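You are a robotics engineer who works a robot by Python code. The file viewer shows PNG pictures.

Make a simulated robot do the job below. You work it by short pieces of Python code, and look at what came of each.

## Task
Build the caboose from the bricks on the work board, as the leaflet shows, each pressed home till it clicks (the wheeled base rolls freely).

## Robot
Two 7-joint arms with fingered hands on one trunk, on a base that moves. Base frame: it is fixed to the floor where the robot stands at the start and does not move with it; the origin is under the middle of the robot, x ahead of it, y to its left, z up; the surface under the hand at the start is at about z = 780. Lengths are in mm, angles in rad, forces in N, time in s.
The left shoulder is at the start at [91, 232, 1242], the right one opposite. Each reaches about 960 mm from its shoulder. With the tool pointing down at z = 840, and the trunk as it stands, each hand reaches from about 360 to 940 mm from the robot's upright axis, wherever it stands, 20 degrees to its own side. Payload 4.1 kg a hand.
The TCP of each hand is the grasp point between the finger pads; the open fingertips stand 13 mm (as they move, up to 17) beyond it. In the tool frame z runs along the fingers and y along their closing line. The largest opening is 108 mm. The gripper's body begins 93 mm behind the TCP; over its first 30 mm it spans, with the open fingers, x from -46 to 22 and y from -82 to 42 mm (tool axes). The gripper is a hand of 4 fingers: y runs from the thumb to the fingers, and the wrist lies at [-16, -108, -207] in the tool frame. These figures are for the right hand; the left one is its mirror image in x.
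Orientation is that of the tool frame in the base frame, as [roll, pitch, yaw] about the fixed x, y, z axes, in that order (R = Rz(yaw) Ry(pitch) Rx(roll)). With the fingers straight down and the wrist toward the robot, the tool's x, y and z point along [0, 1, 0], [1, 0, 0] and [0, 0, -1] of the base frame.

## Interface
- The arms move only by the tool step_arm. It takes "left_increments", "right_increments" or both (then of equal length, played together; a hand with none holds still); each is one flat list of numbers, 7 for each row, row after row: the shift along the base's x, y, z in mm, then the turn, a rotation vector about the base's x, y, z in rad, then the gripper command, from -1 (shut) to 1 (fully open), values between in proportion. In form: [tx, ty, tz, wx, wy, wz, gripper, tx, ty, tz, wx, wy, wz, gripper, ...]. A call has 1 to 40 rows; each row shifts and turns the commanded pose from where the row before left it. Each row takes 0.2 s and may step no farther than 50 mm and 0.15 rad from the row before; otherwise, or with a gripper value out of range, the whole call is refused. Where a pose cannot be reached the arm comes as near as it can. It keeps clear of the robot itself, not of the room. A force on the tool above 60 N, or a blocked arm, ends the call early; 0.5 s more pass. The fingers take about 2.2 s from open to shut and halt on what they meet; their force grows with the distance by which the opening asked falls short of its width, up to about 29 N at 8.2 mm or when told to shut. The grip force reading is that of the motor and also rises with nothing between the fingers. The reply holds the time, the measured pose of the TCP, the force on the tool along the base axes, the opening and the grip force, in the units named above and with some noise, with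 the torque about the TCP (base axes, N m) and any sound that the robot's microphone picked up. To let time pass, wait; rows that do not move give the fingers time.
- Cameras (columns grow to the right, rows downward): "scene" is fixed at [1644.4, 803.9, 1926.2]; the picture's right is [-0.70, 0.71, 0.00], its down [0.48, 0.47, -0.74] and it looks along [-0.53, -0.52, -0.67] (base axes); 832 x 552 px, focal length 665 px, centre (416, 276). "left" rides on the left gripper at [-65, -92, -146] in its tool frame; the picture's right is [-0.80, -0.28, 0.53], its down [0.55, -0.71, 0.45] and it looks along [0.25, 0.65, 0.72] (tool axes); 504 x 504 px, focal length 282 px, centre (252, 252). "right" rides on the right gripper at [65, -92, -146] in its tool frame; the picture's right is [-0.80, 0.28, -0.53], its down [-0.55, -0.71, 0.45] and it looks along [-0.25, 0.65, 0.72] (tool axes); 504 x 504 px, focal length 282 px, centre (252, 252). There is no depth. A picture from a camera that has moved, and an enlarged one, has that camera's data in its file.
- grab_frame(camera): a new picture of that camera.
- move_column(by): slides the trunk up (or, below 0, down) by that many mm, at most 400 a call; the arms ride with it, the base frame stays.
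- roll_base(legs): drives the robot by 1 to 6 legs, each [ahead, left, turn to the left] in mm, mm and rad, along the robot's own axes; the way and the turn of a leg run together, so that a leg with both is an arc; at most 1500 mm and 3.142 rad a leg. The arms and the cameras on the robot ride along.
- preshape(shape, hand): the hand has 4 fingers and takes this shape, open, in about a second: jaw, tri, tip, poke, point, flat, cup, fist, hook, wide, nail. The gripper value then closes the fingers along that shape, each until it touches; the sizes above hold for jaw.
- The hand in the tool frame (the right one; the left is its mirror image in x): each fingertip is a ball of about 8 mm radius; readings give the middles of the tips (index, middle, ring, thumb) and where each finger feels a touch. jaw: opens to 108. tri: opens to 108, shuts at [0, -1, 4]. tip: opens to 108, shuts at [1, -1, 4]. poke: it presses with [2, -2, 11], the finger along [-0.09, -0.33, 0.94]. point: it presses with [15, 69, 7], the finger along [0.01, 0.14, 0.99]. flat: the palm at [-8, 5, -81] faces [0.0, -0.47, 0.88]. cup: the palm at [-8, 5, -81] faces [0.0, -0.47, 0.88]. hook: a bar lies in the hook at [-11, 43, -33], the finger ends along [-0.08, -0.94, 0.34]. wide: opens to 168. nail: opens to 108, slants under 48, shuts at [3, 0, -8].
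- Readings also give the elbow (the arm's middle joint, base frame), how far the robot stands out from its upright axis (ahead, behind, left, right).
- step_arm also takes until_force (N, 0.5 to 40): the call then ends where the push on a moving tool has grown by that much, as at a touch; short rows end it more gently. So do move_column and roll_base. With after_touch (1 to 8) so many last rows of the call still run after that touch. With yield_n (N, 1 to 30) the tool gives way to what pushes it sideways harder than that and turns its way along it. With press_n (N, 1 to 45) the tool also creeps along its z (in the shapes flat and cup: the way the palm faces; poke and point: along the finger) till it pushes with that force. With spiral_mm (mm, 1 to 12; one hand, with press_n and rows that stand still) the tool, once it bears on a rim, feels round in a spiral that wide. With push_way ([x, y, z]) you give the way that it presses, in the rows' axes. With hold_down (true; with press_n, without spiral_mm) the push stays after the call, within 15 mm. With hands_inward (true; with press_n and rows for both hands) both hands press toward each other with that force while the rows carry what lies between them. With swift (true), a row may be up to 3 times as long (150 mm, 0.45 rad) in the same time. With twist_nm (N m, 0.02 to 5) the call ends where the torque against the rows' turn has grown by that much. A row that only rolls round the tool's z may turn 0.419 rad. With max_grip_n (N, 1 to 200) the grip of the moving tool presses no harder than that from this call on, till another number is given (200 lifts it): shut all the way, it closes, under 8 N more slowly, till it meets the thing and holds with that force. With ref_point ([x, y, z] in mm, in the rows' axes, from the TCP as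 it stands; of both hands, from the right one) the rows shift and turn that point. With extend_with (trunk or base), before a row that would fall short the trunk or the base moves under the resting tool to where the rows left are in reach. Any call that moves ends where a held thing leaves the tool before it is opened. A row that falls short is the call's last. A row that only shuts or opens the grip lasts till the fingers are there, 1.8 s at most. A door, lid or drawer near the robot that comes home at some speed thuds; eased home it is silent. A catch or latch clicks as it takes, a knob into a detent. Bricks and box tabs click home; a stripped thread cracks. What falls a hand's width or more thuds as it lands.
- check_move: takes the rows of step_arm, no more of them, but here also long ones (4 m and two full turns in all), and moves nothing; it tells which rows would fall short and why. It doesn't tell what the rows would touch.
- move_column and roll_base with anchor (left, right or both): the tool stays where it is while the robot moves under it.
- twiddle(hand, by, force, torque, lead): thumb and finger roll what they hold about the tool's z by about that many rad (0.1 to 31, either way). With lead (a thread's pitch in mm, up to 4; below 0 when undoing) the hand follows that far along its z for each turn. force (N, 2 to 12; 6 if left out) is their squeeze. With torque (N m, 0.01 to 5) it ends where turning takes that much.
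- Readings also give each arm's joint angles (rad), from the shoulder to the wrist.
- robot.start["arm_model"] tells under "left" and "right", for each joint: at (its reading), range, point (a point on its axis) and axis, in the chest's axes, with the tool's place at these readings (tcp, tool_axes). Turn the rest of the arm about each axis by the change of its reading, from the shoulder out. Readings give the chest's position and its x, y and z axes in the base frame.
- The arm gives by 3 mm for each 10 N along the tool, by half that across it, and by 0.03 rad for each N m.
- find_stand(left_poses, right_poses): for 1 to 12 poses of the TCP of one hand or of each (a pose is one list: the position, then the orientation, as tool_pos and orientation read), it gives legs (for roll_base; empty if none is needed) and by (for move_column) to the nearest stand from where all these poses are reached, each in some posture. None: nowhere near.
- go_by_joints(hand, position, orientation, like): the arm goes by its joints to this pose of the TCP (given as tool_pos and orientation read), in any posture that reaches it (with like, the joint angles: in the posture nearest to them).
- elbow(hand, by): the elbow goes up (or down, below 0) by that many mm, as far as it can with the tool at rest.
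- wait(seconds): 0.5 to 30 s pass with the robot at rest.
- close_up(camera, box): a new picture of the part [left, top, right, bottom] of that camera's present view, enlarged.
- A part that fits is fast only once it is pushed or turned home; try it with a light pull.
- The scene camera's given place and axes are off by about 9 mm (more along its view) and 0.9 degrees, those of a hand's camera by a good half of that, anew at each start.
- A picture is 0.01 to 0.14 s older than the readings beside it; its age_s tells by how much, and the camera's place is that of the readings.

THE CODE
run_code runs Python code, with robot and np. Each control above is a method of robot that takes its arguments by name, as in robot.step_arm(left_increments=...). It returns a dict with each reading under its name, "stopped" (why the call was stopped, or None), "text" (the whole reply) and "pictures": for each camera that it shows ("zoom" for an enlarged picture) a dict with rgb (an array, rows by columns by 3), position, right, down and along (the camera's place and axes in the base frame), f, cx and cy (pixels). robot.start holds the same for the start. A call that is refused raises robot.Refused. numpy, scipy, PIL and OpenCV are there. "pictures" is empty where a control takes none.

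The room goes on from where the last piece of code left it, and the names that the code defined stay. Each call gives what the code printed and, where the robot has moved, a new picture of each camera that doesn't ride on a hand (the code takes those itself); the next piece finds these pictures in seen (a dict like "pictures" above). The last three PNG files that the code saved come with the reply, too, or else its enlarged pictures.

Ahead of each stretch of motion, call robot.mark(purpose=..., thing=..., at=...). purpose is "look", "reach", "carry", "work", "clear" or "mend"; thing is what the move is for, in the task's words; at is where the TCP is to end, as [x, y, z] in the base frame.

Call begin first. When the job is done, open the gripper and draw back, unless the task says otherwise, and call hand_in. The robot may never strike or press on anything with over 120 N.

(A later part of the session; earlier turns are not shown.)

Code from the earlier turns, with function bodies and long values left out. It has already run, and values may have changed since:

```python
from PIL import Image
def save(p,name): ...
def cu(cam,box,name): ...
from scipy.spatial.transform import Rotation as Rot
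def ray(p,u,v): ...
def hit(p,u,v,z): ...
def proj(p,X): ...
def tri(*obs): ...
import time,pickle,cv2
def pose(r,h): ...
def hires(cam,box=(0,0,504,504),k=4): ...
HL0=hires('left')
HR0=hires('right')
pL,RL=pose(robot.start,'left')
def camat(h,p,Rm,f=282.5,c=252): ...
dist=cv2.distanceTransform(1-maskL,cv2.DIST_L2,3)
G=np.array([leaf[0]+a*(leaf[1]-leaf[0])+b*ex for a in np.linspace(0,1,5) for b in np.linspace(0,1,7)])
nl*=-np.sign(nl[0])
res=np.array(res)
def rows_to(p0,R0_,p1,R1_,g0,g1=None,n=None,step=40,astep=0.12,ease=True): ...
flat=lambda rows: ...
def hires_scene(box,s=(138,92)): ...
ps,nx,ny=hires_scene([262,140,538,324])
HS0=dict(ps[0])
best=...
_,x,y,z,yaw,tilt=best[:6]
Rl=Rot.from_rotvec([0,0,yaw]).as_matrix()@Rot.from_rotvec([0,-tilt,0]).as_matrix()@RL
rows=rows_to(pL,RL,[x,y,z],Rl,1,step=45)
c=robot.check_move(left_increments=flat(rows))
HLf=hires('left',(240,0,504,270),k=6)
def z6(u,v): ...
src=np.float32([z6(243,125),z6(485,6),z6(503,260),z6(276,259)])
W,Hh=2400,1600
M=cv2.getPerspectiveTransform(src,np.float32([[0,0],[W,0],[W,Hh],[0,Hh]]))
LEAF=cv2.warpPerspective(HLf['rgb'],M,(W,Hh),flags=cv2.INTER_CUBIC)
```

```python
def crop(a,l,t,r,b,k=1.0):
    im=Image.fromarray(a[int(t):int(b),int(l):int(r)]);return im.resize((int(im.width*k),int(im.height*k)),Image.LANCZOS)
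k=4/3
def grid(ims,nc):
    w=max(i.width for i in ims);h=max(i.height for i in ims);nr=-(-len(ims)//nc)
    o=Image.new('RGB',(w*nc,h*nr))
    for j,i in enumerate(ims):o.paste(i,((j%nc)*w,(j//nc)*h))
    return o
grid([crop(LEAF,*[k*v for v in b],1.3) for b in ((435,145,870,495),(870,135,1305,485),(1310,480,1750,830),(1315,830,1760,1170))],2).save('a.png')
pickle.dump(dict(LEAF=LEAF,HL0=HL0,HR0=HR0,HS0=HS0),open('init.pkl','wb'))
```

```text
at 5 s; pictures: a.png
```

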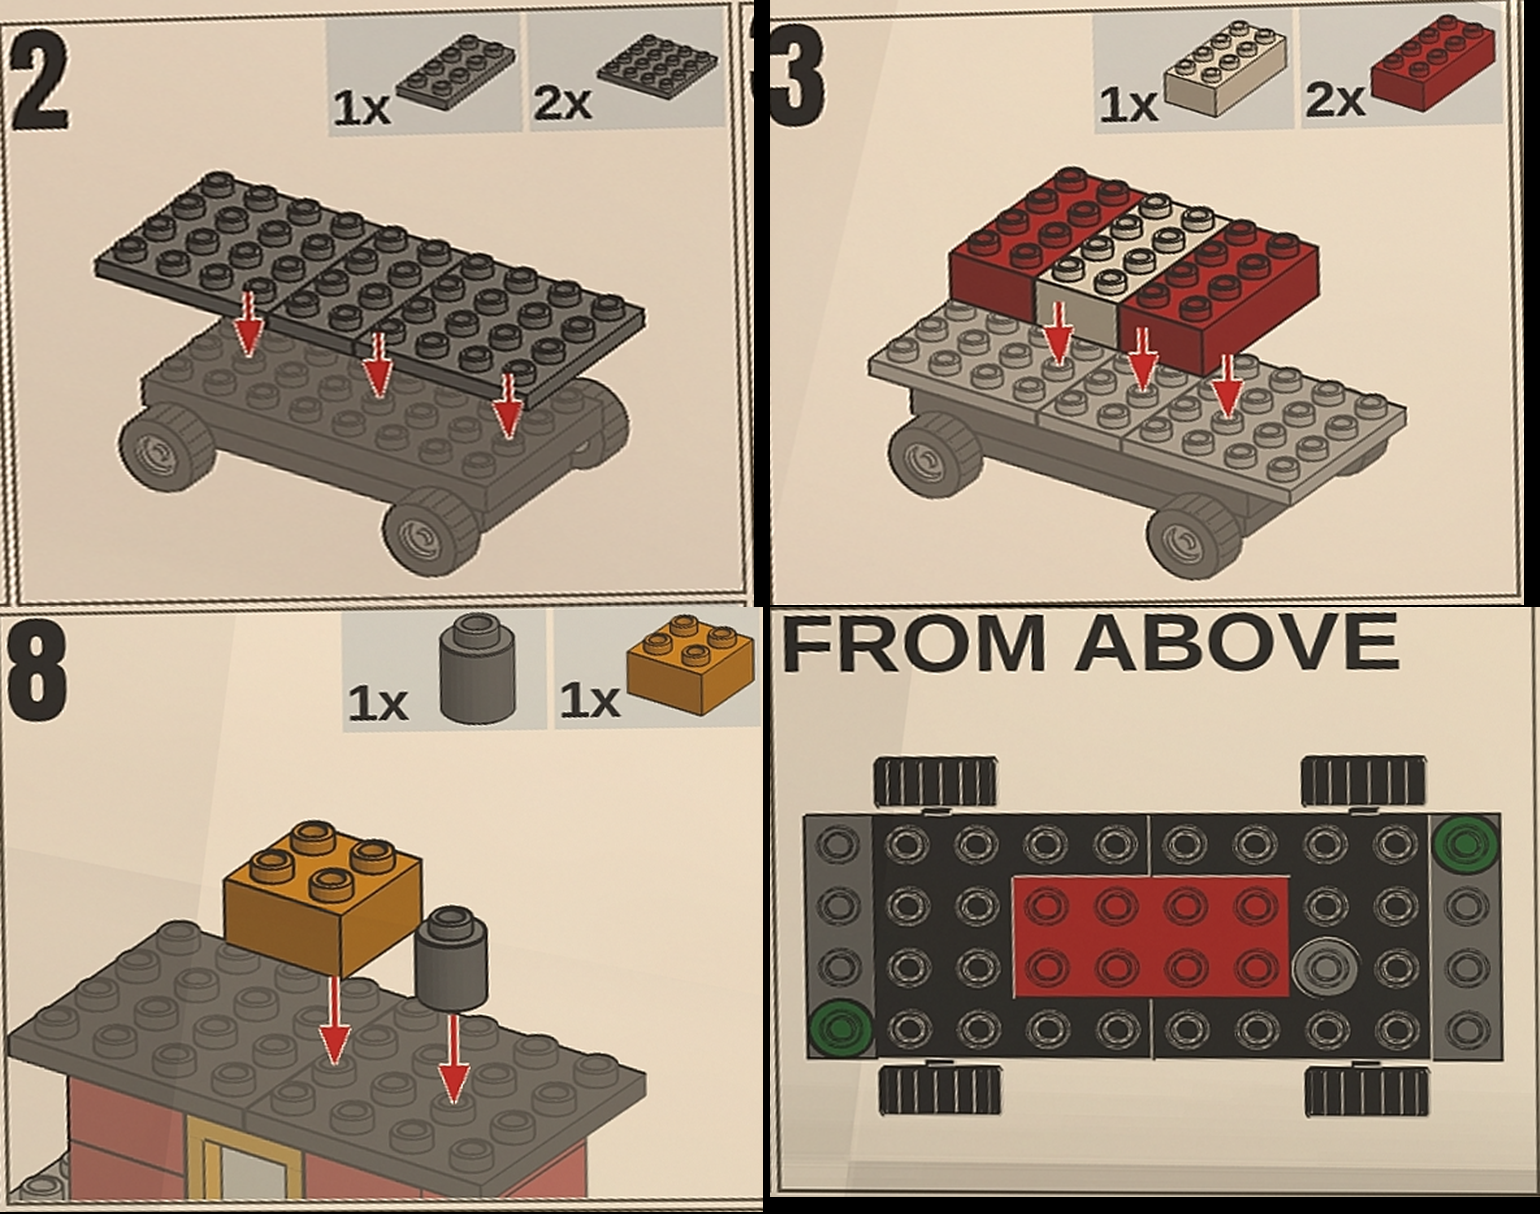

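```python
lib=r'''
import numpy as np,cv2
from scipy.spatial.transform import Rotation as Rot
from scipy.optimize import least_squares
from scipy.ndimage import map_coordinates
from PIL import Image,ImageDraw
P=16.0
GEO=dict(ro=4.7,ri=3.2,sh=4.0)
def Rz(a): return np.array([[np.cos(a),-np.sin(a),0],[np.sin(a),np.cos(a),0],[0,0,1.]])
def studs(nx,ny): return np.array([[(i-(nx-1)/2)*P,(j-(ny-1)/2)*P,0] for i in range(nx) for j in range(ny)])
def kabsch2(A,B):
    a=A.mean(0);b=B.mean(0);H=(A-a).T@(B-b);th=np.arctan2(H[0,1]-H[1,0],H[0,0]+H[1,1])
    R=Rz(th)[:2,:2];sc=np.sum(((A-a)@R.T)*(B-b))/np.sum((A-a)**2)
    return b-R@a,th,sc
'''
exec(lib)
s=2016/1932
clR=dict(base=(8,4,[(477,1203),(370,1312),(636,1517),(716,1395)]),yel=(2,2,[(568,1098),(602,1118),(580,1150),(545,1128)]),
 gA=(4,4,[(800,1087),(879,1060),(921,1148),(843,1181)]),kA=(4,4,[(565,873),(646,834),(707,912),(629,953)]),
 g24=(4,2,[(909,893),(929,889),(969,962),(949,968)]),rp=(4,2,[(897,775),(888,788),(954,838),(963,824)]),
 rC=(4,2,[(641,633),(724,650),(727,673),(643,656)]),gB=(4,4,[(332,431),(438,457),(447,524),(338,500)]),
 rD=(4,2,[(346,269),(366,263),(446,325),(426,332)]),rE=(4,2,[(168,440),(209,460),(155,522),(110,501)]),rF=(4,2,[(105,622),(141,606),(244,685),(211,705)]))
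clL=dict(rC=(4,2,[(1812,763),(1870,767),(1824,887),(1766,880)]),rD=(4,2,[(1080,1007),(1172,953),(1184,978),(1093,1034)]),
 gB=(4,4,[(1368,1034),(1492,1068),(1446,1186),(1321,1142)]),rE=(4,2,[(1404,1322),(1370,1354),(1485,1477),(1523,1441)]),wh=(4,2,[(1155,1395),(1276,1452),(1261,1499),(1139,1439)]))
for H,cl in((HR0,clR),(HL0,clL)):
  for n,(a,b,pts) in cl.items():
    z=780+(10.4 if n[0] in 'gk' or n=='rp' else 23.2 if n!='base' else 38)
    X=np.array([hit(H,u*s,v*s,z) for u,v in pts]);print(n,X.mean(0),np.linalg.norm(X-np.roll(X,1,0),axis=1))
a=cu('right',[90,290,174,374],'a.png')
b=cu('right',[120,265,204,349],'b.png')
grid([Image.fromarray(a['rgb']),Image.fromarray(b['rgb']),crop(HL0['rgb'],1340,1330,1660,1650,504/320)],3).save('a.png')
import os;os.remove('b.png')
```

```text
base [ 425.8 -433.1  818. ] [115.1  49.3 115.6  49.1]
yel [ 512.4 -395.   803.2] [16.2 16.1 16.9 16.5]
gA [ 595.8 -511.5  790.4] [50.2 49.8 50.3 49.7]
kA [ 637.2 -361.2  790.4] [48.7 50.1 50.3 49.3]
g24 [ 732.1 -508.4  790.4] [50.2 15.5 49.9 15.9]
rp [ 809.8 -469.4  790.4] [51.1 14.4 50.6 15.4]
rC [ 781.5 -306.9  803.2] [16.2 48.  16.8 48. ]
gB [ 772.7 -139.4  790.4] [47.8 49.8 48.4 49.8]
rD [879.7 -68.8 803.2] [48.9 15.1 49.3 16.1]
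rE [675.2 -94.8 803.2] [48.4 16.5 48.6 16.9]
rF [ 601.9 -158.   803.2] [49.5 16.1 48.7 17. ]
rC [ 782.  -311.7  803.2] [49.8 16.5 49.6 16.4]
rD [882.2 -68.6 803.2] [17.3 50.8 15.6 49.8]
gB [ 773.5 -141.2  790.4] [49.8 49.6 49.7 50.2]
rE [673.1 -97.8 803.2] [49.8 16.4 50.  16.7]
wh [693.3 -14.4 803.2] [17.1 49.8 16.5 50. ]
at 5 s; pictures: a.png
```

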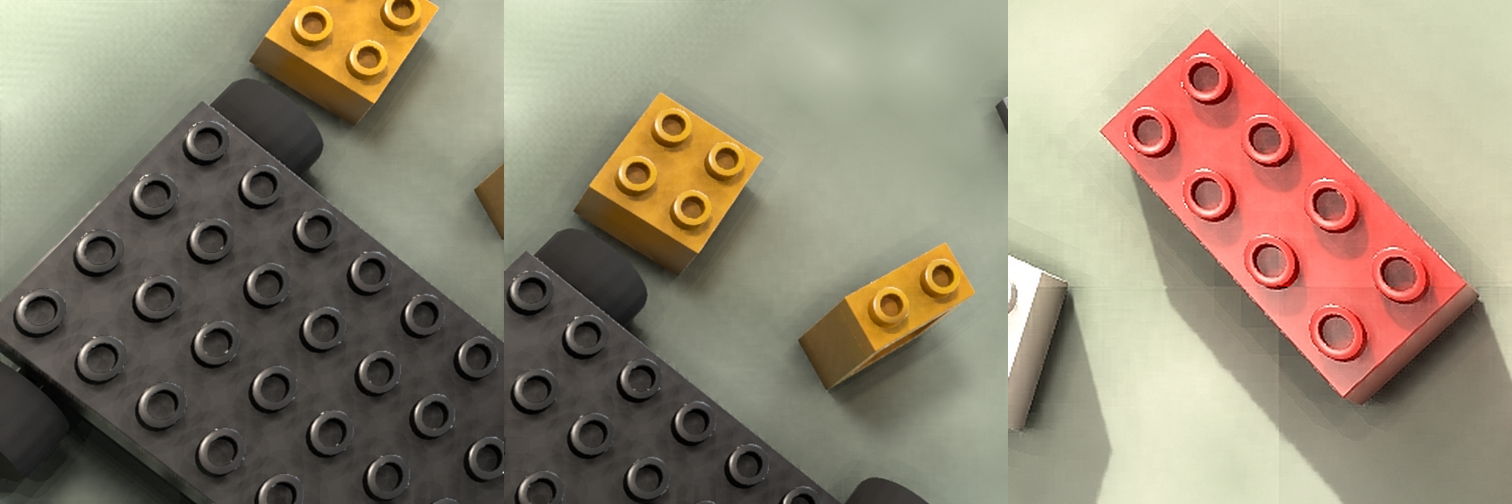

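```python
lib2=r'''
def T(R=None,t=None):
    M=np.eye(4)
    if R is not None:M[:3,:3]=R
    if t is not None:M[:3,3]=t
    return M
def Txy(x,y,z,a): return T(Rz(a),[x,y,z])
def inv(M): return T(M[:3,:3].T,-M[:3,:3].T@M[:3,3])
def ex6(v): return T(Rot.from_rotvec(v[3:]).as_matrix(),v[:3])
def lg6(M): return np.r_[M[:3,3],Rot.from_matrix(M[:3,:3]).as_rotvec()]
def ap(M,X): return np.asarray(X,float)@M[:3,:3].T+M[:3,3]
def yawof(M): return np.arctan2(M[1,0],M[0,0])
def camM(p):
    A=np.stack([p['right'],p['down'],p['along']],1);U,_,V=np.linalg.svd(A);return T(U@V,p['position'])
def pj(p,Xc): return np.stack([p['cx']+p['f']*Xc[...,0]/Xc[...,2],p['cy']+p['f']*Xc[...,1]/Xc[...,2]],-1)
# part: nx,ny,h,round ; origin = middle of top face
def model(part,camp,geo=GEO,bottom=True):
    nx,ny,h=part[:3];rnd=len(part)>3 and part[3];X=[];D=[];K=[]
    a=np.linspace(0,2*np.pi,20,endpoint=False);c=np.stack([np.cos(a),np.sin(a),0*a],1);t=np.stack([-np.sin(a),np.cos(a),0*a],1)
    for s_ in studs(nx,ny):
        for k,r in((0,geo['ro']),(1,geo['ri'])):
            X.append(s_+c*r+[0,0,geo['sh']]);D.append(t);K+=[k]*20
    if rnd:
        R_=geo.get('rr',7.6)
        a=np.linspace(0,2*np.pi,40,endpoint=False);c=np.stack([np.cos(a),np.sin(a),0*a],1);t=np.stack([-np.sin(a),np.cos(a),0*a],1)
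        X.append(c*R_);D.append(t);K+=[2]*40
        vis=(c[:,:2]@camp[:2])>R_
        if bottom: X.append(c[vis]*R_-[0,0,h]);D.append(t[vis]);K+=[3]*vis.sum()
        d=np.hypot(*camp[:2])
        if d>R_*1.5:
          for sg in(1,-1):
            an=np.arctan2(camp[1],camp[0])+sg*np.arccos(R_/d);zz=np.linspace(-1,-h+1,14)
            X.append(np.stack([R_*np.cos(an)+0*zz,R_*np.sin(an)+0*zz,zz],1));D.append(np.tile([0,0,1.],(14,1)));K+=[4]*14
    else:
        g=geo.get('gap',0.1);hx,hy=nx*P/2-g,ny*P/2-g
        C=np.array([[hx,hy,0],[-hx,hy,0],[-hx,-hy,0],[hx,-hy,0]]);N=np.array([[0,1,0],[-1,0,0],[0,-1,0],[1,0,0.]])
        fv=[(camp-C[i])@N[i]>0 for i in range(4)]
        def seg(A,B,k):
            L=np.linalg.norm(B-A);n=max(2,int(L/1.3));u=np.linspace(1/L,1-1/L,n)[:,None]
            X.append(A+(B-A)*u);D.append(np.tile((B-A)/L,(n,1)));K.extend([k]*n)
        dz=np.array([0,0,-h])
        for i in range(4):
            seg(C[i],C[(i+1)%4],2)
            if fv[i] and bottom:seg(C[i]+dz,C[(i+1)%4]+dz,3)
            if (fv[i] or fv[i-1]) and h>3:seg(C[i],C[i]+dz,4)
    X=np.vstack(X);D=np.vstack(D);K=np.array(K)
    # hidden by own studs
    keep=np.ones(len(X),bool);m=K==2
    d=camp-X[m];d=d/np.maximum(d[:,2:3],1e-3);hid=np.zeros(m.sum(),bool);S=studs(nx,ny)[:,:2]
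    for zz in np.linspace(0,geo['sh'],5):
        Q=X[m][:,:2]+d[:,:2]*zz;hid|=(np.linalg.norm(Q[:,None]-S[None],axis=2).min(1)<geo['ro']+0.5)
    keep[np.where(m)[0][hid]]=False
    return X[keep],D[keep],K[keep]
def occluded(Xc,occ):
    # occ: list of (T_cam_part,part)
    hid=np.zeros(len(Xc),bool)
    for M,part in occ:
        Mi=inv(M);o=Mi[:3,3];Q=ap(Mi,Xc);d=Q-o
        lo=np.array([-part[0]*P/2+.3,-part[1]*P/2+.3,-part[2]+.3]);hi=np.array([part[0]*P/2-.3,part[1]*P/2-.3,1.0])
        with np.errstate(divide='ignore',invalid='ignore'):
            t1=(lo-o)/d;t2=(hi-o)/d
        tn=np.minimum(t1,t2).max(1);tf=np.maximum(t1,t2).min(1)
        hid|=(tn<tf)&(tn<0.999)&(tf>0)
    return hid
def grads(p,sig):
    c=p.setdefault('_g',{});sig=round(sig*2)/2
    if sig not in c:
        I=np.sqrt(p['rgb'].astype(np.float32)+8)*8
        if sig>0:I=cv2.GaussianBlur(I,(0,0),sig)
        gx=cv2.Sobel(I,cv2.CV_32F,1,0,ksize=3)/8;gy=cv2.Sobel(I,cv2.CV_32F,0,1,ksize=3)/8
        J=np.stack([(gx*gx).sum(2),(gx*gy).sum(2),(gy*gy).sum(2)],-1)*max(sig,1)**2
        if len(c)>2:c.clear()
        c[sig]=J
    return c[sig]
def samp(J,uv):
    sh=uv.shape[:-1];q=(uv.reshape(-1,2)-0.5).astype(np.float32);n=len(q);w=2000;pad=(-n)%w
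    q=np.vstack([q,np.zeros((pad,2),np.float32)]).reshape(-1,w,2)
    o=cv2.remap(J,q[...,0],q[...,1],cv2.INTER_LINEAR,borderValue=0)
    return o.reshape(-1,3)[:n].reshape(*sh,3)
def estr(J,uv,n):
    j=samp(J,uv);v=j[...,0]*n[...,0]**2+2*j[...,1]*n[...,0]*n[...,1]+j[...,2]*n[...,1]**2
    return np.sqrt(np.maximum(v,0)),np.sqrt(np.maximum(j[...,0]+j[...,2]-v,0))
def prep(p,part,M,occ=(),kinds=(0,1,2,3,4),sel=None):
    X,D,K=model(part,inv(M)[:3,3]);Xc=ap(M,X);uv=pj(p,Xc);H,W=p['rgb'].shape[:2]
    ok=(uv[:,0]>4)&(uv[:,1]>4)&(uv[:,0]<W-4)&(uv[:,1]<H-4)&(Xc[:,2]>10)&np.isin(K,kinds)&~occluded(Xc,occ)
    if sel is not None: ok&=sel(X)
    if p.get('mask') is not None:
        ui=np.clip(uv.astype(int),0,[W-1,H-1]);ok&=p['mask'][ui[:,1],ui[:,0]]==0
    return X[ok],D[ok],K[ok]
def nrm(p,M,X,D):
    uv=pj(p,ap(M,X));t=pj(p,ap(M,X+0.1*D))-uv;t/=np.linalg.norm(t,axis=1,keepdims=True)+1e-9
    return uv,np.stack([-t[:,1],t[:,0]],1)
def coarse(p,part,M,rng=4,ya=0.06,occ=(),kinds=(0,1,2,3,4),sel=None,dz=(0,),st=0.5):
    X,D,K=prep(p,part,M,occ,kinds,sel)
    if len(X)<15:return M,0
    if len(X)>500:i=np.random.RandomState(0).choice(len(X),500,replace=False);X=X[i];D=D[i]
    ppm=p['f']/M[2,3];J=grads(p,max(1,0.22*ppm));best=(-1e9,M)
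    g=np.arange(-rng,rng+.01,st);S=np.array([[a,b,0] for a in g for b in g])
    rad=8*max(part[:2]);ny_=int(np.ceil(ya*rad/0.7))
    for z in dz:
      for a in (np.linspace(-ya,ya,2*ny_+1) if ny_ else [0]):
        M1=M@Txy(0,0,z,a);uv,n=nrm(p,M1,X,D)
        U=pj(p,ap(M1,X)[None]+(S@M[:3,:3].T)[:,None]);e,o=estr(J,U,n[None])
        sc=(np.sqrt(e)-0.7*np.sqrt(o)).mean(1);i=sc.argmax()
        if sc[i]>best[0]:best=(sc[i],M@Txy(S[i,0],S[i,1],z,a))
    return best[1],best[0]
def edges(p,M,X,D,rmm):
    ppm=p['f']/M[2,3];J=grads(p,max(1,0.1*ppm));uv,n=nrm(p,M,X,D);R_=max(2.0,rmm*ppm)
    ss=np.linspace(-R_,R_,25);e,o=estr(J,uv[:,None]+n[:,None]*ss[None,:,None],n[:,None])
    pk=np.zeros_like(e,bool);pk[:,1:-1]=(e[:,1:-1]>=e[:,:-2])&(e[:,1:-1]>e[:,2:]);pk&=(e>1.3*o)&(e>0.8)
    w=np.where(pk,e*np.exp(-0.5*(ss/R_/0.7)**2),0);i=w.argmax(1);ok=w.max(1)>0;i=np.clip(i,1,23);k=np.arange(len(X))
    a,b,c=e[k,i-1],e[k,i],e[k,i+1];off=ss[i]+np.clip(0.5*(a-c)/(a-2*b+c-1e-9),-.5,.5)*(ss[1]-ss[0])
    return uv+n*off[:,None],n,ok,np.minimum(b/4,1)**.5
def fine(p,part,M,occ=(),kinds=(0,1,2,3,4),sel=None,prior=(5,5,5,.05,.05,.1),rs=(1.0,0.7,0.5,0.4)):
    M0=M.copy();pr=np.array(prior,float)
    for r in rs:
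        X,D,K=prep(p,part,M,occ,kinds,sel)
        if len(X)<15:return None
        q,n,ok,w=edges(p,M,X,D,r);ppm=p['f']/M[2,3]
        if ok.sum()<12:return None
        X1,q,n,w=X[ok],q[ok],n[ok],w[ok]
        f=lambda MM:((pj(p,ap(MM,X1))-q)*n).sum(1)/ppm
        for it in range(4):
            r0=f(M);Jm=np.stack([(f(M@ex6(np.eye(6)[k]*1e-4))-r0)/1e-4 for k in range(6)],1)
            ww=w**2/(1+(r0/(0.3*r))**2)/0.4**2
            A=Jm.T@(Jm*ww[:,None]);d0=lg6(inv(M0)@M)
            M=M@ex6(-np.linalg.solve(A+np.diag(1/pr**2),Jm.T@(ww*r0)+d0/pr**2))
    r0=f(M)
    return dict(M=M,info=A,n=len(X),inl=float((abs(r0)<0.25).sum()/len(X)),rms=float(np.sqrt(np.median(r0**2))),X=X1,q=q,nn=n,K=K[ok],w=w)
def draw(p,items,pad=8,size=500,occ=(),box=None):
    U=[]
    for part,M in items:
        X,D,K=prep(p,part,M,occ);U.append(pj(p,ap(M,X)))
    U=np.vstack(U);ppm=p['f']/items[0][1][2,3]
    if len(U)==0:return Image.new('RGB',(size,size))
    c=(U.min(0)+U.max(0))/2;hs=(U.max(0)-U.min(0)).max()/2+pad*ppm
    if box is not None:c=np.array(box[:2]);hs=box[2]
    k=size/2/hs;A=np.array([[k,0,-(c[0]-hs-.5)*k-.5],[0,k,-(c[1]-hs-.5)*k-.5]])
    src=p['rgb'] if k>0.7 else cv2.GaussianBlur(p['rgb'],(0,0),0.4/k)
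    im=cv2.warpAffine(src,A,(size,size),flags=cv2.INTER_CUBIC)
    for u in (U-(c-hs))*k-.5: cv2.circle(im,(int(u[0]*16),int(u[1]*16)),10,(0,255,255),-1,cv2.LINE_AA,4)
    return Image.fromarray(im)
'''
exec(lib2);open('lib.py','w').write(lib+lib2)
BH=19.2;PH=6.4
PART=dict(base=(8,4,12),yel=(2,2,BH),gA=(4,4,PH),gB=(4,4,PH),kA=(4,4,PH),kB=(4,4,PH),g24=(4,2,PH),rp=(4,2,PH),wh=(4,2,BH),
  rC=(4,2,BH),rD=(4,2,BH),rE=(4,2,BH),rF=(4,2,BH),rG=(4,2,BH),rH=(4,2,BH),wA=(2,1,2*BH),wB=(2,1,2*BH),cA=(1,1,BH,1),cB=(1,1,BH,1),cG=(1,1,BH,1))
ZT=792
def init(H,n,pts,ztop):
    part=PART[n];X=np.array([hit(H,u*s,v*s,ztop+4) for u,v in pts]);c=X.mean(0)
    e1=X[1]-X[0]+X[2]-X[3];e2=X[3]-X[0]+X[2]-X[1];e=e1 if np.linalg.norm(e1)>np.linalg.norm(e2) else e2
    return Txy(c[0],c[1],ztop,np.arctan2(e[1],e[0]))
F={};ims=[]
for hn,H,cl in(('R',HR0,clR),('L',HL0,clL)):
  C=camM(H)
  for n,(a,b,pts) in cl.items():
    W_=init(H,n,pts,ZT+(PART[n][2] if n!='base' else 34))
    M,sc=coarse(H,PART[n],inv(C)@W_,2,0.06,dz=(-5,0,5));f=fine(H,PART[n],M,prior=(5,5,10,.02,.02,.1));F[hn,n]=f;W_=C@f['M']
    print(hn,n,W_[:3,3],np.degrees(Rot.from_matrix(W_[:3,:3]).as_euler('xyz')),round(f['inl'],2),round(f['rms'],2))
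    if (hn,n) in(('R','base'),('R','yel'),('R','gA'),('L','rE'),('L','gB'),('R','rF')):ims.append(draw(H,[(PART[n],f['M'])]))
grid(ims,3).save('a.png')
```

```text
R base [ 423.6 -432.2  823.5] [   0.3   -0.4 -100.3] 0.63 0.17
R yel [ 508.6 -395.1  807.4] [  0.4  -0.  177.8] 0.71 0.14
R gA [ 589.3 -508.8  798.2] [   0.3   -0.  -128.7] 0.54 0.23
R kA [ 631.9 -361.7  794.3] [ -0.5  -0.1 -22.7] 0.46 0.24
R g24 [ 722.1 -505.8  797.5] [   0.2   -0.1 -126.9] 0.41 0.28
R rp [ 801.  -468.4  796. ] [ -0.5  -0.6 -95. ] 0.45 0.26
R rC [ 774.5 -308.1  806.7] [  0.2  -0.7 -54.2] 0.5 0.23
R gB [ 765.4 -143.3  794.5] [ -0.5  -0.6 -52.6] 0.41 0.28
R rD [875.  -71.6 803.5] [  0.7   0.1 -92.3] 0.49 0.24
R rE [671.8 -97.9 803.6] [  -0.9   -0.  -165.8] 0.58 0.14
R rF [ 599.3 -160.1  803.6] [ -0.3   0.1 -97.3] 0.64 0.12
L rC [ 776.7 -307.1  811.1] [ -0.2   0.4 126.6] 0.77 0.11
L rD [873.9 -70.2 811.1] [  0.1   0.4 -91.9] 0.76 0.13
L gB [ 767.8 -140.9  799.5] [   0.3    0.2 -141.8] 0.76 0.14
L rE [670.8 -98.8 810.9] [  -0.1   -0.2 -165.1] 0.78 0.1
L wh [690.8 -17.5 812. ] [  -0.2    0.3 -137.5] 0.6 0.1
at 5 s; pictures: a.png
```

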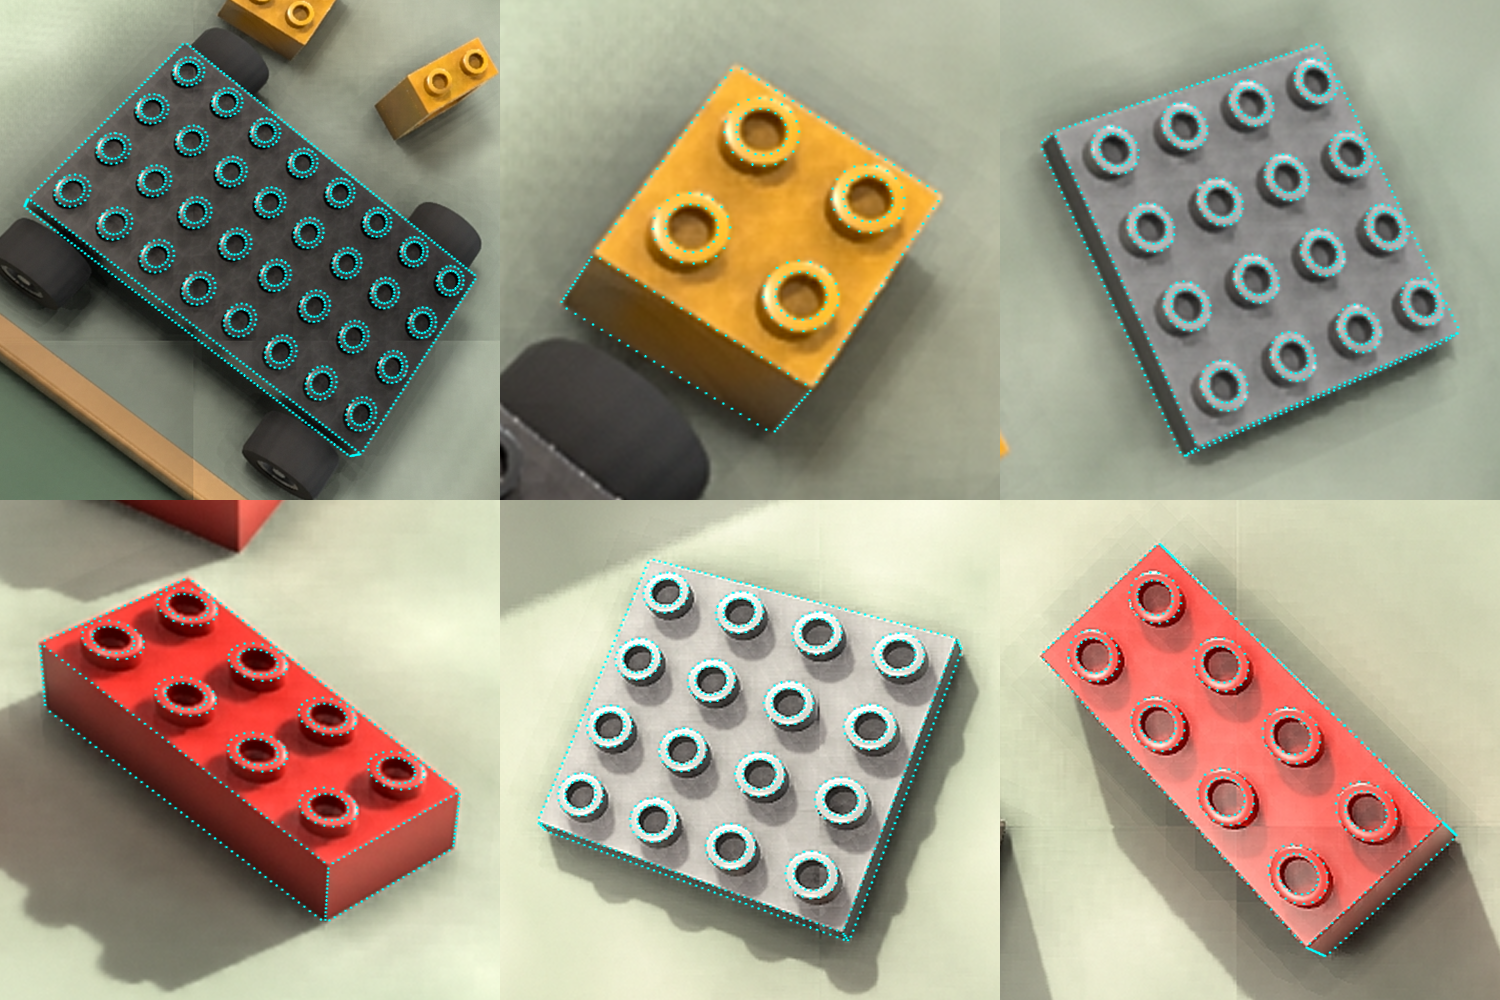

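```python
np.set_printoptions(precision=2,suppress=True,linewidth=160)
HH={'R':HR0,'L':HL0}
def geofit(keys,getp,FF):
    A=np.zeros((6,6));b=np.zeros(6)
    for k in keys:
        f=FF[k];p=getp(k);M=f['M'];X=f['X'];K=f['K'];part=PART[k[1]];ppm=p['f']/M[2,3]
        g=lambda MM,XX:((pj(p,ap(MM,XX))-f['q'])*f['nn']).sum(1)/ppm
        r0=g(M,X);Jp=np.stack([(g(M@ex6(np.eye(6)[j]*1e-4),X)-r0)/1e-4 for j in range(6)],1)
        S=studs(*part[:2]);c=S[np.linalg.norm(X[:,None,:2]-S[None,:,:2],axis=2).argmin(1)];rad=(X-c)*[1,1,0];rad/=np.linalg.norm(rad,axis=1,keepdims=True)
        ez=np.array([0,0,1.]);hx=np.array([part[0]*8-GEO.get('gap',.1),part[1]*8-GEO.get('gap',.1),1e9]);out=np.sign(X)*(abs(abs(X)-hx)<1e-3)
        dX=[rad*(K==0)[:,None],rad*(K==1)[:,None],ez*(K<2)[:,None],-out*(K>=2)[:,None],-ez*((K==3)&(part[2]>15))[:,None],-ez*((K==3)&(part[2]<8))[:,None]]
        Jg=np.stack([(g(M,X+1e-3*d)-r0)/1e-3 for d in dX],1);w=f['w']/np.sqrt(1+(r0/0.2)**2)
        Jp*=w[:,None];Jg*=w[:,None];r=r0*w;Pn=np.linalg.pinv(Jp)
        Jg=Jg-Jp@(Pn@Jg);r=r-Jp@(Pn@r);A+=Jg.T@Jg;b+=Jg.T@r
    return -np.linalg.solve(A+1e-3*np.eye(6),b)
keys=[k for k in F if k[1]!='base']
for it in range(6):
    d=geofit(keys,lambda k:HH[k[0]],F)
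    GEO['ro']+=d[0];GEO['ri']+=d[1];GEO['sh']+=d[2];GEO['gap']=GEO.get('gap',.1)+d[3];BH+=d[4];PH+=d[5]
    for n,v in PART.items():
        if n!='base':PART[n]=(v[0],v[1],PH if v[2]<10 else BH if v[2]<25 else 2*BH)+v[3:]
    for k in F:F[k]=fine(HH[k[0]],PART[k[1]],F[k]['M'],prior=(5,5,10,.02,.02,.1))
    print(GEO,BH,PH,np.mean([F[k]['inl'] for k in keys]))
for (hn,n),f in F.items():
    W_=camM(HH[hn])@f['M'];print(hn,n,W_[:3,3],W_[2,3]-PART[n][2],np.degrees(Rot.from_matrix(W_[:3,:3]).as_euler('xyz')),round(f['inl'],2),round(f['rms'],2))
save(HS0,'a.png')
```

```text
{'ro': np.float64(4.6907553070107015), 'ri': np.float64(2.953835939010683), 'sh': np.float64(4.193449619488229), 'gap': np.float64(0.17472006787782451)} 18.945781662245086 6.014731417607483 0.7096744549411518
{'ro': np.float64(4.693052871626058), 'ri': np.float64(2.8817441882140917), 'sh': np.float64(4.287715329555436), 'gap': np.float64(0.19600713494287103)} 18.849126082365974 5.866546783935253 0.736332470768209
{'ro': np.float64(4.69761318794854), 'ri': np.float64(2.84663342201571), 'sh': np.float64(4.338935744912223), 'gap': np.float64(0.20513085141188891)} 18.808161712045877 5.796437302270532 0.7456500766625553
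{'ro': np.float64(4.701064014561967), 'ri': np.float64(2.827224517350401), 'sh': np.float64(4.367912742912724), 'gap': np.float64(0.20997921001750147)} 18.790413156968008 5.76665725464757 0.7455778824394409
{'ro': np.float64(4.703392851969703), 'ri': np.float64(2.8154795854426498), 'sh': np.float64(4.383151435448764), 'gap': np.float64(0.21228272868659673)} 18.784772054610563 5.755452684129296 0.7464762660063222
{'ro': np.float64(4.7050583017231515), 'ri': np.float64(2.80837133869176), 'sh': np.float64(4.391304903137069), 'gap': np.float64(0.21322237254450466)} 18.78178919009866 5.749775919762173 0.7455128090435059
R base [ 423.55 -432.23  823.79] 811.7917048803945 [   0.59   -0.38 -100.32] 0.68 0.14
R yel [ 507.08 -395.01  810.74] 791.959284951129 [  0.81  -0.14 177.47] 0.86 0.1
R gA [ 588.05 -508.34  799.73] 793.9756325623207 [   0.16   -0.2  -128.8 ] 0.89 0.1
R kA [ 629.85 -361.82  797.01] 791.2632926651663 [ -0.58  -0.39 -22.79] 0.72 0.13
R g24 [ 719.6  -505.    800.06] 794.3131114730827 [   0.24   -0.44 -127.18] 0.66 0.15
R rp [ 801.04 -468.3   795.86] 790.1141038798468 [ -0.27  -0.65 -94.95] 0.59 0.17
R rC [ 770.97 -308.75  809.99] 791.2071485325662 [ -0.24  -0.58 -54.17] 0.62 0.17
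R gB [ 763.35 -144.37  796.33] 790.5849326792318 [ -0.59  -0.5  -52.56] 0.6 0.19
R rD [873.01 -72.64 804.85] 786.0727468997638 [  0.72  -0.07 -92.35] 0.62 0.17
R rE [669.   -99.94 806.73] 787.9460310014604 [  -0.29   -0.15 -165.64] 0.8 0.1
R rF [ 597.11 -161.75  806.87] 788.0854359895098 [ -0.37  -0.1  -97.45] 0.86 0.08
L rC [ 775.73 -306.22  812.99] 794.209844865175 [ -0.15   0.34 126.66] 0.85 0.1
L rD [872.41 -70.49 812.89] 794.1065074928752 [  0.3    0.37 -91.92] 0.84 0.1
L gB [ 767.15 -140.94  800.74] 794.9925902857851 [   0.32    0.14 -141.83] 0.76 0.16
L rE [670.42 -98.97 812.67] 793.8838490404713 [  -0.27   -0.33 -164.99] 0.78 0.1
L wh [690.22 -18.19 814.1 ] 795.3160065678085 [  -0.17    0.13 -137.48] 0.74 0.08
at 5 s; pictures: a.png
```

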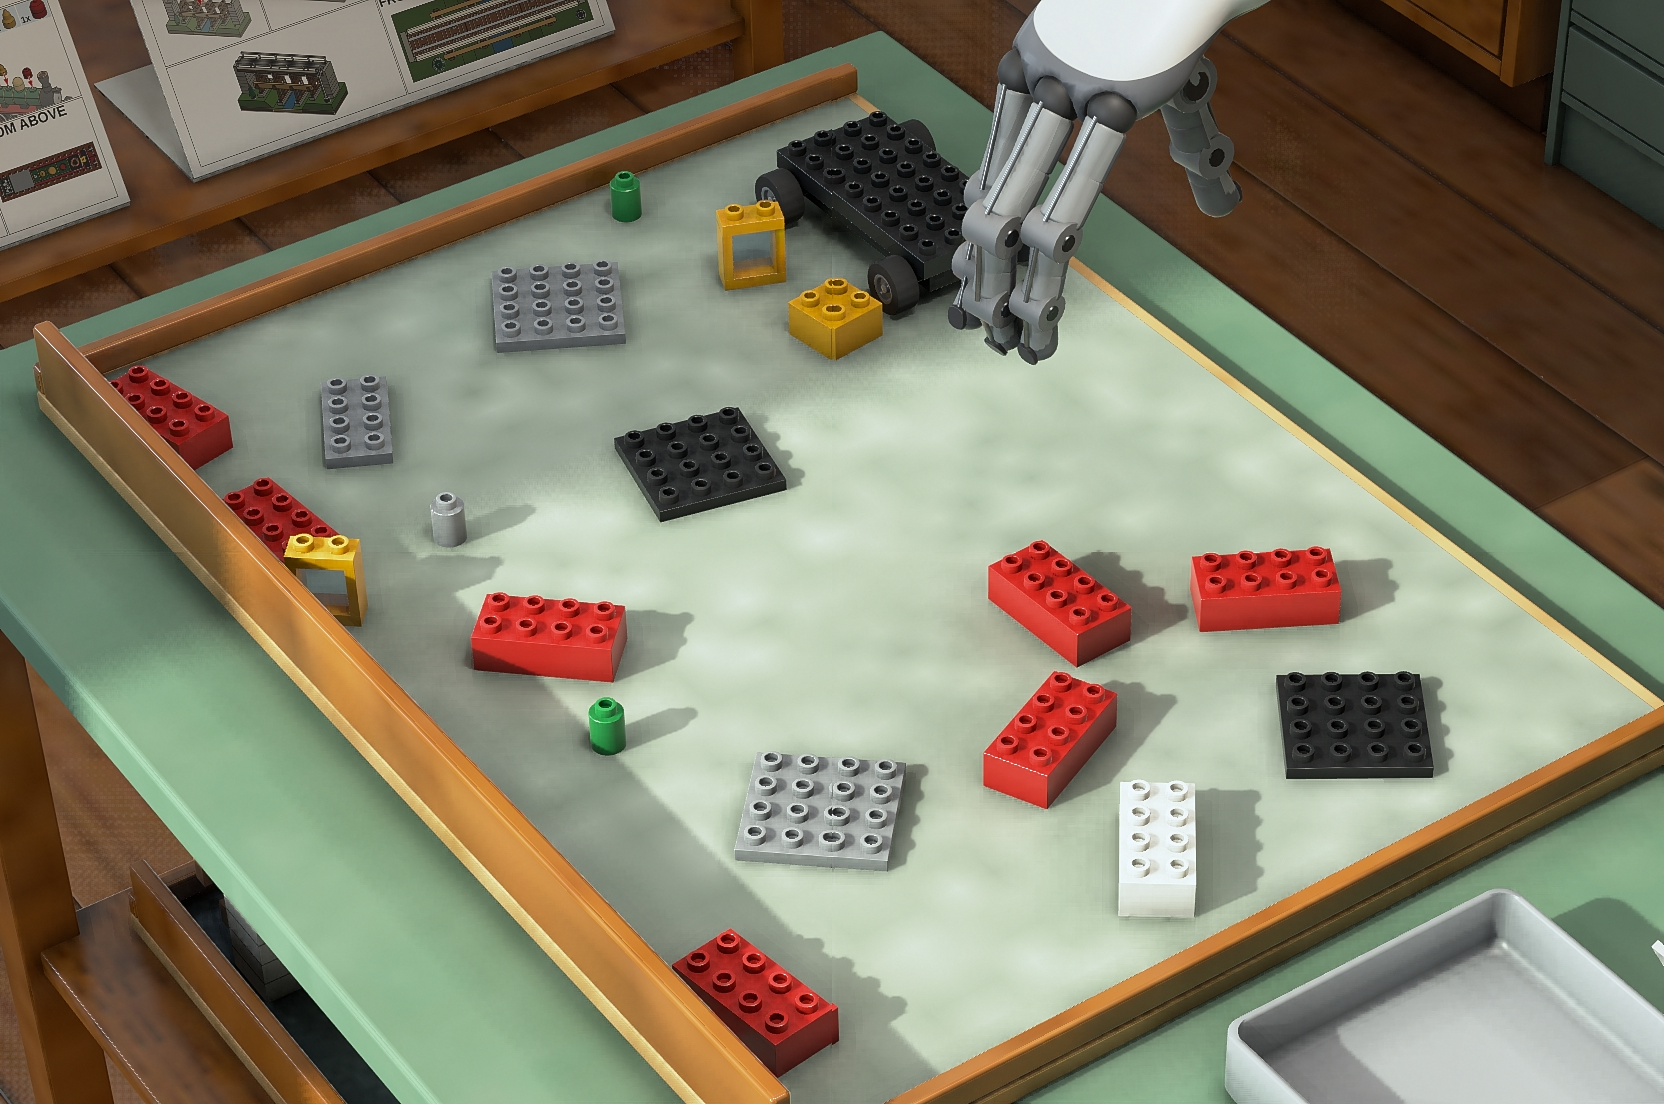

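```python
GEO.update(ro=4.7,ri=2.8,sh=4.4,gap=0.2);BH=19.2;PH=6.4
for n,v in PART.items():
    if n!='base':PART[n]=(v[0],v[1],PH if v[2]<10 else BH if v[2]<25 else 2*BH)+v[3:]
def scene6(box):
    ps,nx,ny=hires_scene(box);q=dict(ps[0]);q['rgb']=np.vstack([np.hstack([ps[j*nx+i]['rgb'][:,:828] for i in range(nx)]) for j in range(ny)]);q['cam']='scene';return q
HS1=scene6([262,140,538,324])
def sx(u): return u if u<832 else u-4
clS=dict(gA=[(506,272),(601,265),(605,320),(510,326)],g24=[(336,384),(369,381),(374,439),(340,442)],kA=[(633,437),(729,412),(765,468),(669,493)],
 rC=[(498,598),(605,607),(596,631),(490,623)],gB=[(771,759),(885,766),(872,840),(754,832)],rF=[(1011,562),(1038,547),(1108,600),(1079,615)],
 rH=[(1210,559),(1316,552),(1322,574),(1215,581)],rE=[(1061,678),(1094,691),(1041,753),(1007,742)],kB=[(1295,677),(1404,677),(1415,750),(1303,750)],
 wh=[(1140,788),(1177,788),(1176,864),(1139,864)],rD=[(698,959),(728,940),(806,1000),(775,1020)],yel=[(809,296),(836,283),(860,296),(833,309)],
 rG=[(111,385),(138,371),(205,409),(178,425)],rp=[(234,497),(263,484),(321,529),(293,544)],base=[(796,146),(878,116),(1009,209),(927,243)],
 wA=[(733,209),(765,204)],wB=[(303,541),(339,542)],cA=[(625,175)],cB=[(606,705)],cG=[(447,497)])
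clR2=dict(wA=[(706,1213),(741,1194)],wB=[(864,683),(885,688)],cA=[(884,1306)],cB=[(601,555)],cG=[(818,786)])
def init2(H,n,pts,ztop):
    X=np.array([hit(H,u,v,ztop+4.4) for u,v in pts]);c=X.mean(0)
    if len(pts)==4:
        e1=X[1]-X[0]+X[2]-X[3];e2=X[3]-X[0]+X[2]-X[1];e=e1 if np.linalg.norm(e1)>np.linalg.norm(e2) else e2
    else:e=X[-1]-X[0]
    return Txy(c[0],c[1],ztop,np.arctan2(e[1],e[0]))
HH['S']=HS1
def hgt(n): return PART[n][2] if n!='base' else 32
for n,pts in clS.items():
    W_=init2(HS1,n,[(sx(u),v) for u,v in pts],792+hgt(n));C=camM(HS1)
    M,sc=coarse(HS1,PART[n],inv(C)@W_,3,0.1 if n[0]!='c' else 0);f=fine(HS1,PART[n],M,prior=(5,5,10,.02,.02,.1),rs=(1.5,1,1,.8));F['S',n]=f;W_=C@f['M']
    print(n,W_[:3,3],np.degrees(Rot.from_matrix(W_[:3,:3]).as_euler('xyz')),round(f['inl'],2),round(f['rms'],2))
for hn,cl in(('R',clR2),('L',dict(cB=[(1594,884)]))):
  for n,pts in cl.items():
    H=HH[hn];W_=init2(H,n,[(u*s,v*s) for u,v in pts],792+hgt(n));C=camM(H)
    M,sc=coarse(H,PART[n],inv(C)@W_,3,0.15 if n[0]!='c' else 0);f=fine(H,PART[n],M,prior=(5,5,10,.02,.02,.1));F[hn,n]=f;W_=C@f['M']
    print(hn,n,W_[:3,3],np.degrees(Rot.from_matrix(W_[:3,:3]).as_euler('xyz')),round(f['inl'],2),round(f['rms'],2))
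grid([draw(HH[k[0]],[(PART[k[1]],F[k]['M'])],size=300) for k in [('S','base'),('S','rG'),('S','rp'),('S','wA'),('S','wB'),('S','cG'),('R','wA'),('R','wB'),('R','cA'),('L','cB')]],5).save('a.png')
```

```text
gA [ 602.86 -482.52  783.88] [ 0.28 -0.67 51.39] 0.73 0.14
g24 [ 738.21 -473.9   788.43] [ 0.17 -0.92 53.11] 0.75 0.13
kA [ 637.98 -341.35  780.  ] [ -0.42  -0.04 157.64] 0.59 0.19
rC [ 781.5  -285.35  796.04] [ -0.08  -0.58 126.3 ] 0.74 0.14
gB [ 774.36 -119.78  785.6 ] [ -0.49  -0.38 127.94] 0.78 0.11
rF [ 598.48 -146.63  789.79] [ 0.35 -0.36 82.82] 0.68 0.15
rH [530.58 -82.29 794.65] [ -0.05  -0.44 139.63] 0.65 0.16
rE [673.36 -81.52 793.56] [ 0.5   0.16 14.52] 0.76 0.13
kB [572.94   6.2  786.35] [ 0.37 -0.48 44.97] 0.71 0.14
wh [702.25   6.84 804.47] [ 0.83 -0.68 42.14] 0.6 0.14
rD [874.76 -54.87 792.99] [-0.08 -0.3  87.81] 0.76 0.1
yel [ 519.6  -371.17  796.52] [ -0.78  -0.12 177.79] 0.59 0.17
rG [ 808.36 -532.64  802.18] [-0.56 -0.84 93.35] 0.51 0.15
rp [ 818.99 -430.57  794.07] [-0.6  -0.97 85.38] 0.49 0.16
base [ 440.32 -405.05  812.24] [ 0.17 -0.82 79.84] 0.55 0.19
wA [ 519.14 -430.05  820.68] [  1.8   -0.72 147.88] 0.64 0.16
wB [ 838.11 -371.15  821.92] [  0.46  -0.16 130.05] 0.7 0.13
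cA [ 532.98 -507.99  809.53] [-1.73  1.86 -6.8 ] 0.64 0.17
cB [ 813.81 -209.77  808.66] [-0.86  1.45  6.22] 0.8 0.11
cG [ 768.61 -368.68  809.26] [-1.06  1.27  0.01] 0.73 0.14
R wA [ 501.8  -460.59  827.65] [ -0.4   -0.23 -31.05] 0.7 0.12
R wB [ 821.8  -402.25  829.69] [  0.15  -1.04 -51.03] 0.63 0.15
R cA [ 505.66 -550.02  810.63] [-0.79 -0.15  0.  ] 0.7 0.11
R cB [ 796.67 -243.55  807.74] [ 0.02 -0.66 -0.33] 0.56 0.21
R cG [ 748.03 -406.82  809.26] [-0.3  -0.41 -0.  ] 0.73 0.11
L cB [ 797.88 -240.71  815.23] [ 0.06 -0.58  0.01] 0.71 0.11
at 5 s; pictures: a.png
```

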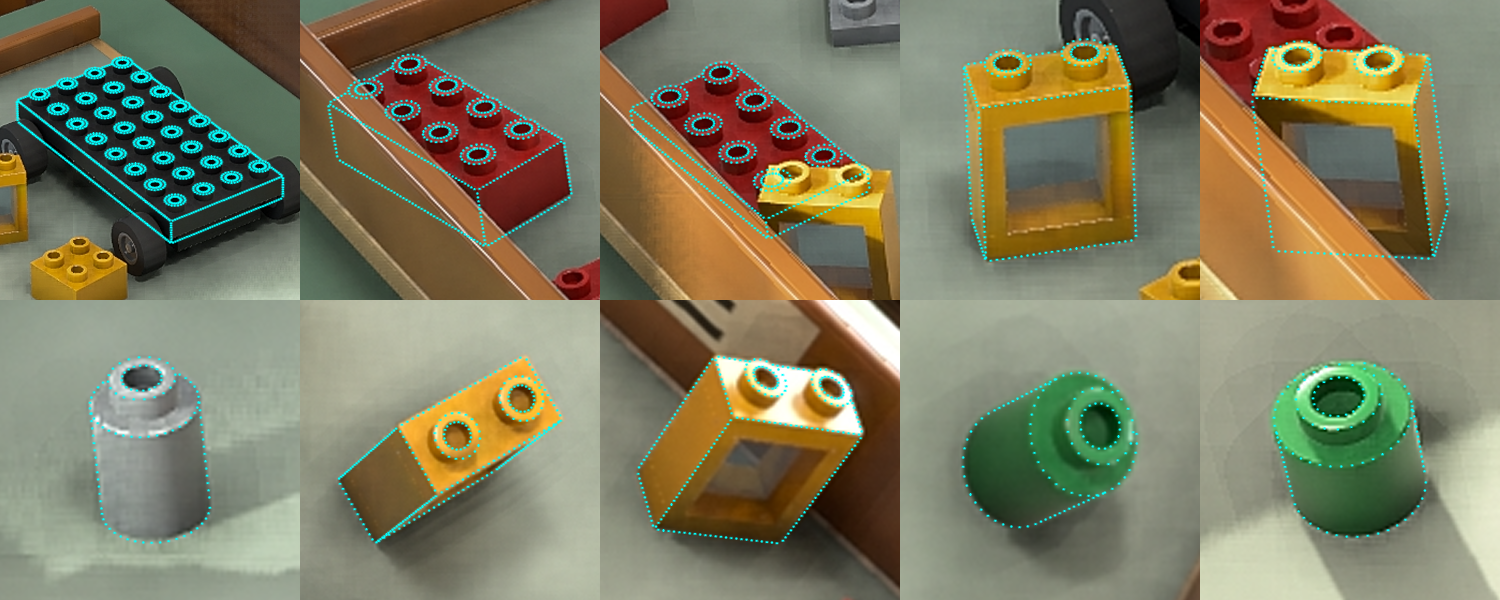

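```python
lib3=r'''
HE={'left':np.zeros(6),'right':np.zeros(6),'scene':np.zeros(6)}
SHOTS={}   # id -> (cam, given camera pose)
OBS=[]     # (shot id, key, M, whitening)
ST={}      # key -> [x,y,yaw]; key=(name,epoch)
GL=dict(zt=792.,hb=32.)
SN={}
def hgt(n): return PART[n][2] if n!='base' else GL['hb']
def Wof(key,st=None,gl=None):
    st=ST[key] if st is None else st;gl=gl or GL
    return Txy(st[0],st[1],gl['zt']+(PART[key[0]][2] if key[0]!='base' else gl['hb']),st[2])
def CT(p): return camM(p)@ex6(HE[p['cam']])
def addobs(sid,p,key,f):
    SHOTS[sid]=(p['cam'],camM(p));M=f['M'].copy();part=PART[key[0]]
    W_=CT(p)@M
    if key not in ST: ST[key]=np.array([W_[0,3],W_[1,3],yawof(W_)])
    sym=np.pi/2 if part[0]==part[1] else np.pi
    d=ST[key][2]-yawof(W_);a=d if len(part)>3 else np.round(d/sym)*sym
    Q=T(Rz(a));M=M@Q;B=np.zeros((6,6));B[:3,:3]=Q[:3,:3].T;B[3:,3:]=Q[:3,:3].T
    cov=B@np.linalg.inv(f['info']+np.diag([1e-4]*3+[1]*3))@B.T*2
    v=inv(M)[:3,3];cov[:3,:3]+=np.eye(3)*(0.08+2e-4*np.linalg.norm(v)*(1 if p['cam']!='scene' else .3))**2+np.outer(v,v)*0.003**2;cov[3:,3:]+=np.diag([.006,.006,.002])**2
    if len(part)>3:cov[5,5]+=1
    OBS.append((sid,key,M,np.linalg.cholesky(np.linalg.inv(cov)).T))
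def BA(verbose=True,sp=0.25,sr=0.0012):
    from scipy.sparse import lil_matrix
    cams=list(HE);sids=list(SHOTS);keys=list(ST);ns=len(sids)
    x0=np.r_[np.concatenate([HE[c] for c in cams]),GL['zt'],GL['hb'],np.concatenate([SN.get(s_,np.zeros(6)) for s_ in sids]),np.concatenate([ST[k] for k in keys])]
    si={s_:20+6*i for i,s_ in enumerate(sids)};ki={k:20+6*ns+3*i for i,k in enumerate(keys)};ci={c:6*i for i,c in enumerate(cams)}
    pr=np.r_[[3,3,4,.006,.006,.006]*2,[6,6,12,.01,.01,.01],GL.get('szt',20),20,np.concatenate([[sp]*3+[sr]*3 if SHOTS[s_][0]!='scene' else [.01]*3+[1e-5]*3 for s_ in sids]),[1e4,1e4,10]*len(keys)]
    mu=np.r_[np.zeros(18),GL.get('zt0',790),32,np.zeros(6*ns),x0[20+6*ns:]]
    def ro(x,o):
        sid,key,M,Wh=o;cam,C=SHOTS[sid]
        Mp=inv(C@ex6(x[si[sid]:si[sid]+6])@ex6(x[ci[cam]:ci[cam]+6]))@Wof(key,x[ki[key]:ki[key]+3],dict(zt=x[18],hb=x[19]))
        return Wh@lg6(inv(M)@Mp)
    x=x0.copy()
    for it in range(5):
        A=np.diag(1/pr**2);b=(x-mu)/pr**2;chi=[]
        for o in OBS:
            r=ro(x,o);idx=np.r_[ci[SHOTS[o[0]][0]]+np.arange(6),18,19,si[o[0]]+np.arange(6),ki[o[1]]+np.arange(3)];J=np.zeros((6,len(idx)))
            for j,i in enumerate(idx):
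                x[i]+=1e-5;J[:,j]=(ro(x,o)-r)/1e-5;x[i]-=1e-5
            c=r@r;chi.append(c);w=1/(1+c/(20 if it>0 else 1e4));A[np.ix_(idx,idx)]+=w*J.T@J;b[idx]+=w*J.T@r
        x-=np.linalg.solve(A,b)
    sd=np.sqrt(np.diag(np.linalg.inv(A)))
    for c in cams:HE[c]=x[ci[c]:ci[c]+6].copy()
    GL['zt'],GL['hb']=x[18],x[19]
    for s_ in sids:SN[s_]=x[si[s_]:si[s_]+6].copy()
    for k in keys:ST[k]=x[ki[k]:ki[k]+3].copy()
    if verbose:
        for c in cams:print(c,HE[c]*[1,1,1,1e3,1e3,1e3],'sd',sd[ci[c]:ci[c]+6]*[1,1,1,1e3,1e3,1e3])
        print('zt',x[18].round(2),sd[18].round(2),'hb',x[19].round(2),'chi med',np.median(chi).round(1),'bad',[(o[0],o[1][0],int(c)) for o,c in zip(OBS,chi) if c>30])
'''
exec(lib3);open('lib.py','w').write(lib+lib2+lib3)
for (hn,n),f in list(F.items()):
    f=fine(HH[hn],PART[n],f['M'],prior=(5,5,10,.02,.02,.1),kinds=(0,1,2,4),rs=(1,.7,.5,.4) if hn!='S' else (1,.8,.8));F[hn,n]=f
    addobs(hn+'0',HH[hn],(n,0),f)
BA()
for k in ST:print(k,ST[k][:2],np.degrees(ST[k][2]).round(1))
def cor(p):
    q=dict(p);C=CT(p);q.update(position=C[:3,3],right=C[:3,0],down=C[:3,1],along=C[:3,2]);return q
cR,cL,cS=cor(HR0),cor(HL0),cor(HS1)
print('back rim foot',hit(cL,1000*s,1020*s,GL['zt']),hit(cL,1900*s,585*s,GL['zt']),hit(cR,333*s,222*s,GL['zt']),hit(cR,1040*s,855*s,GL['zt']))
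print('back rim top',tri((cL,962*s,975*s),(cR,337*s,148*s)))
print('right rim foot',hit(cR,712*s,1722*s,GL['zt']),hit(cR,1110*s,1000*s,GL['zt']),hit(cS,sx(850),97,GL['zt']),hit(cS,100,372,GL['zt']))
print('right rim top',tri((cR,724*s,1760*s),(cS,sx(850),66)))
print('near edge',hit(cR,0,1195*s,GL['zt']),hit(cR,712*s,1722*s,GL['zt']))
print('left rim foot',hit(cL,1000*s,1020*s,GL['zt']),hit(cL,1165*s,1930*s,GL['zt']))
```

```text
left [-0.95  2.41  2.26 -0.16  3.61  4.08] sd [2.19 2.15 2.52 2.95 2.64 2.71]
right [ 1.49 -0.49  1.6   5.96 -7.01  2.3 ] sd [2.27 2.18 2.64 2.16 1.89 2.34]
scene [-1.5  -7.01  5.16  8.8  -3.73  4.93] sd [4.45 2.72 2.62 0.74 2.13 2.01]
zt 791.46 2.38 hb 31.99 chi med 1.2 bad []
('base', 0) [ 426.21 -429.48] -100.1
('yel', 0) [ 509.65 -391.77] 177.9
('gA', 0) [ 591.79 -504.93] -128.6
('kA', 0) [ 631.99 -357.87] -22.5
('g24', 0) [ 724.16 -501.1 ] -126.9
('rp', 0) [ 801.68 -463.18] -94.5
('rC', 0) [ 773.48 -304.15] -53.7
('gB', 0) [ 765.86 -139.13] -52.1
('rD', 0) [870.79 -69.29] -92.3
('rE', 0) [669.23 -96.68] -165.4
('rF', 0) [ 597.45 -158.95] -97.3
('wh', 0) [689.73 -15.71] -137.8
('rH', 0) [525.67 -98.43] 139.6
('kB', 0) [564.56 -12.83] 44.9
('rG', 0) [ 793.55 -562.08] 93.5
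('wA', 0) [ 503.39 -456.92] 148.7
('wB', 0) [ 824.58 -397.71] 129.6
('cA', 0) [ 508.41 -546.25] -22.7
('cB', 0) [ 796.93 -239.27] 10.4
('cG', 0) [ 749.47 -402.3 ] -6.9
back rim foot [918.64   0.47 791.46] [ 850.16 -398.26  791.46] [921.18   0.75 791.46] [ 837.69 -545.83  791.46]
back rim top (array([912.37,  -5.47, 840.76]), [2.6, 2.6])
right rim foot [ 352.06 -546.72  791.46] [ 765.72 -623.52  791.46] [ 348.68 -546.93  791.46] [ 782.53 -628.48  791.46]
right rim top (array([ 343.09, -551.07,  806.06]), [0.9, 0.9])
near edge [ 402.01 -253.61  791.46] [ 352.06 -546.72  791.46]
left rim foot [918.64   0.47 791.46] [573.01  67.81 791.46]
at 5 s; pictures: none, as the robot has not moved
```

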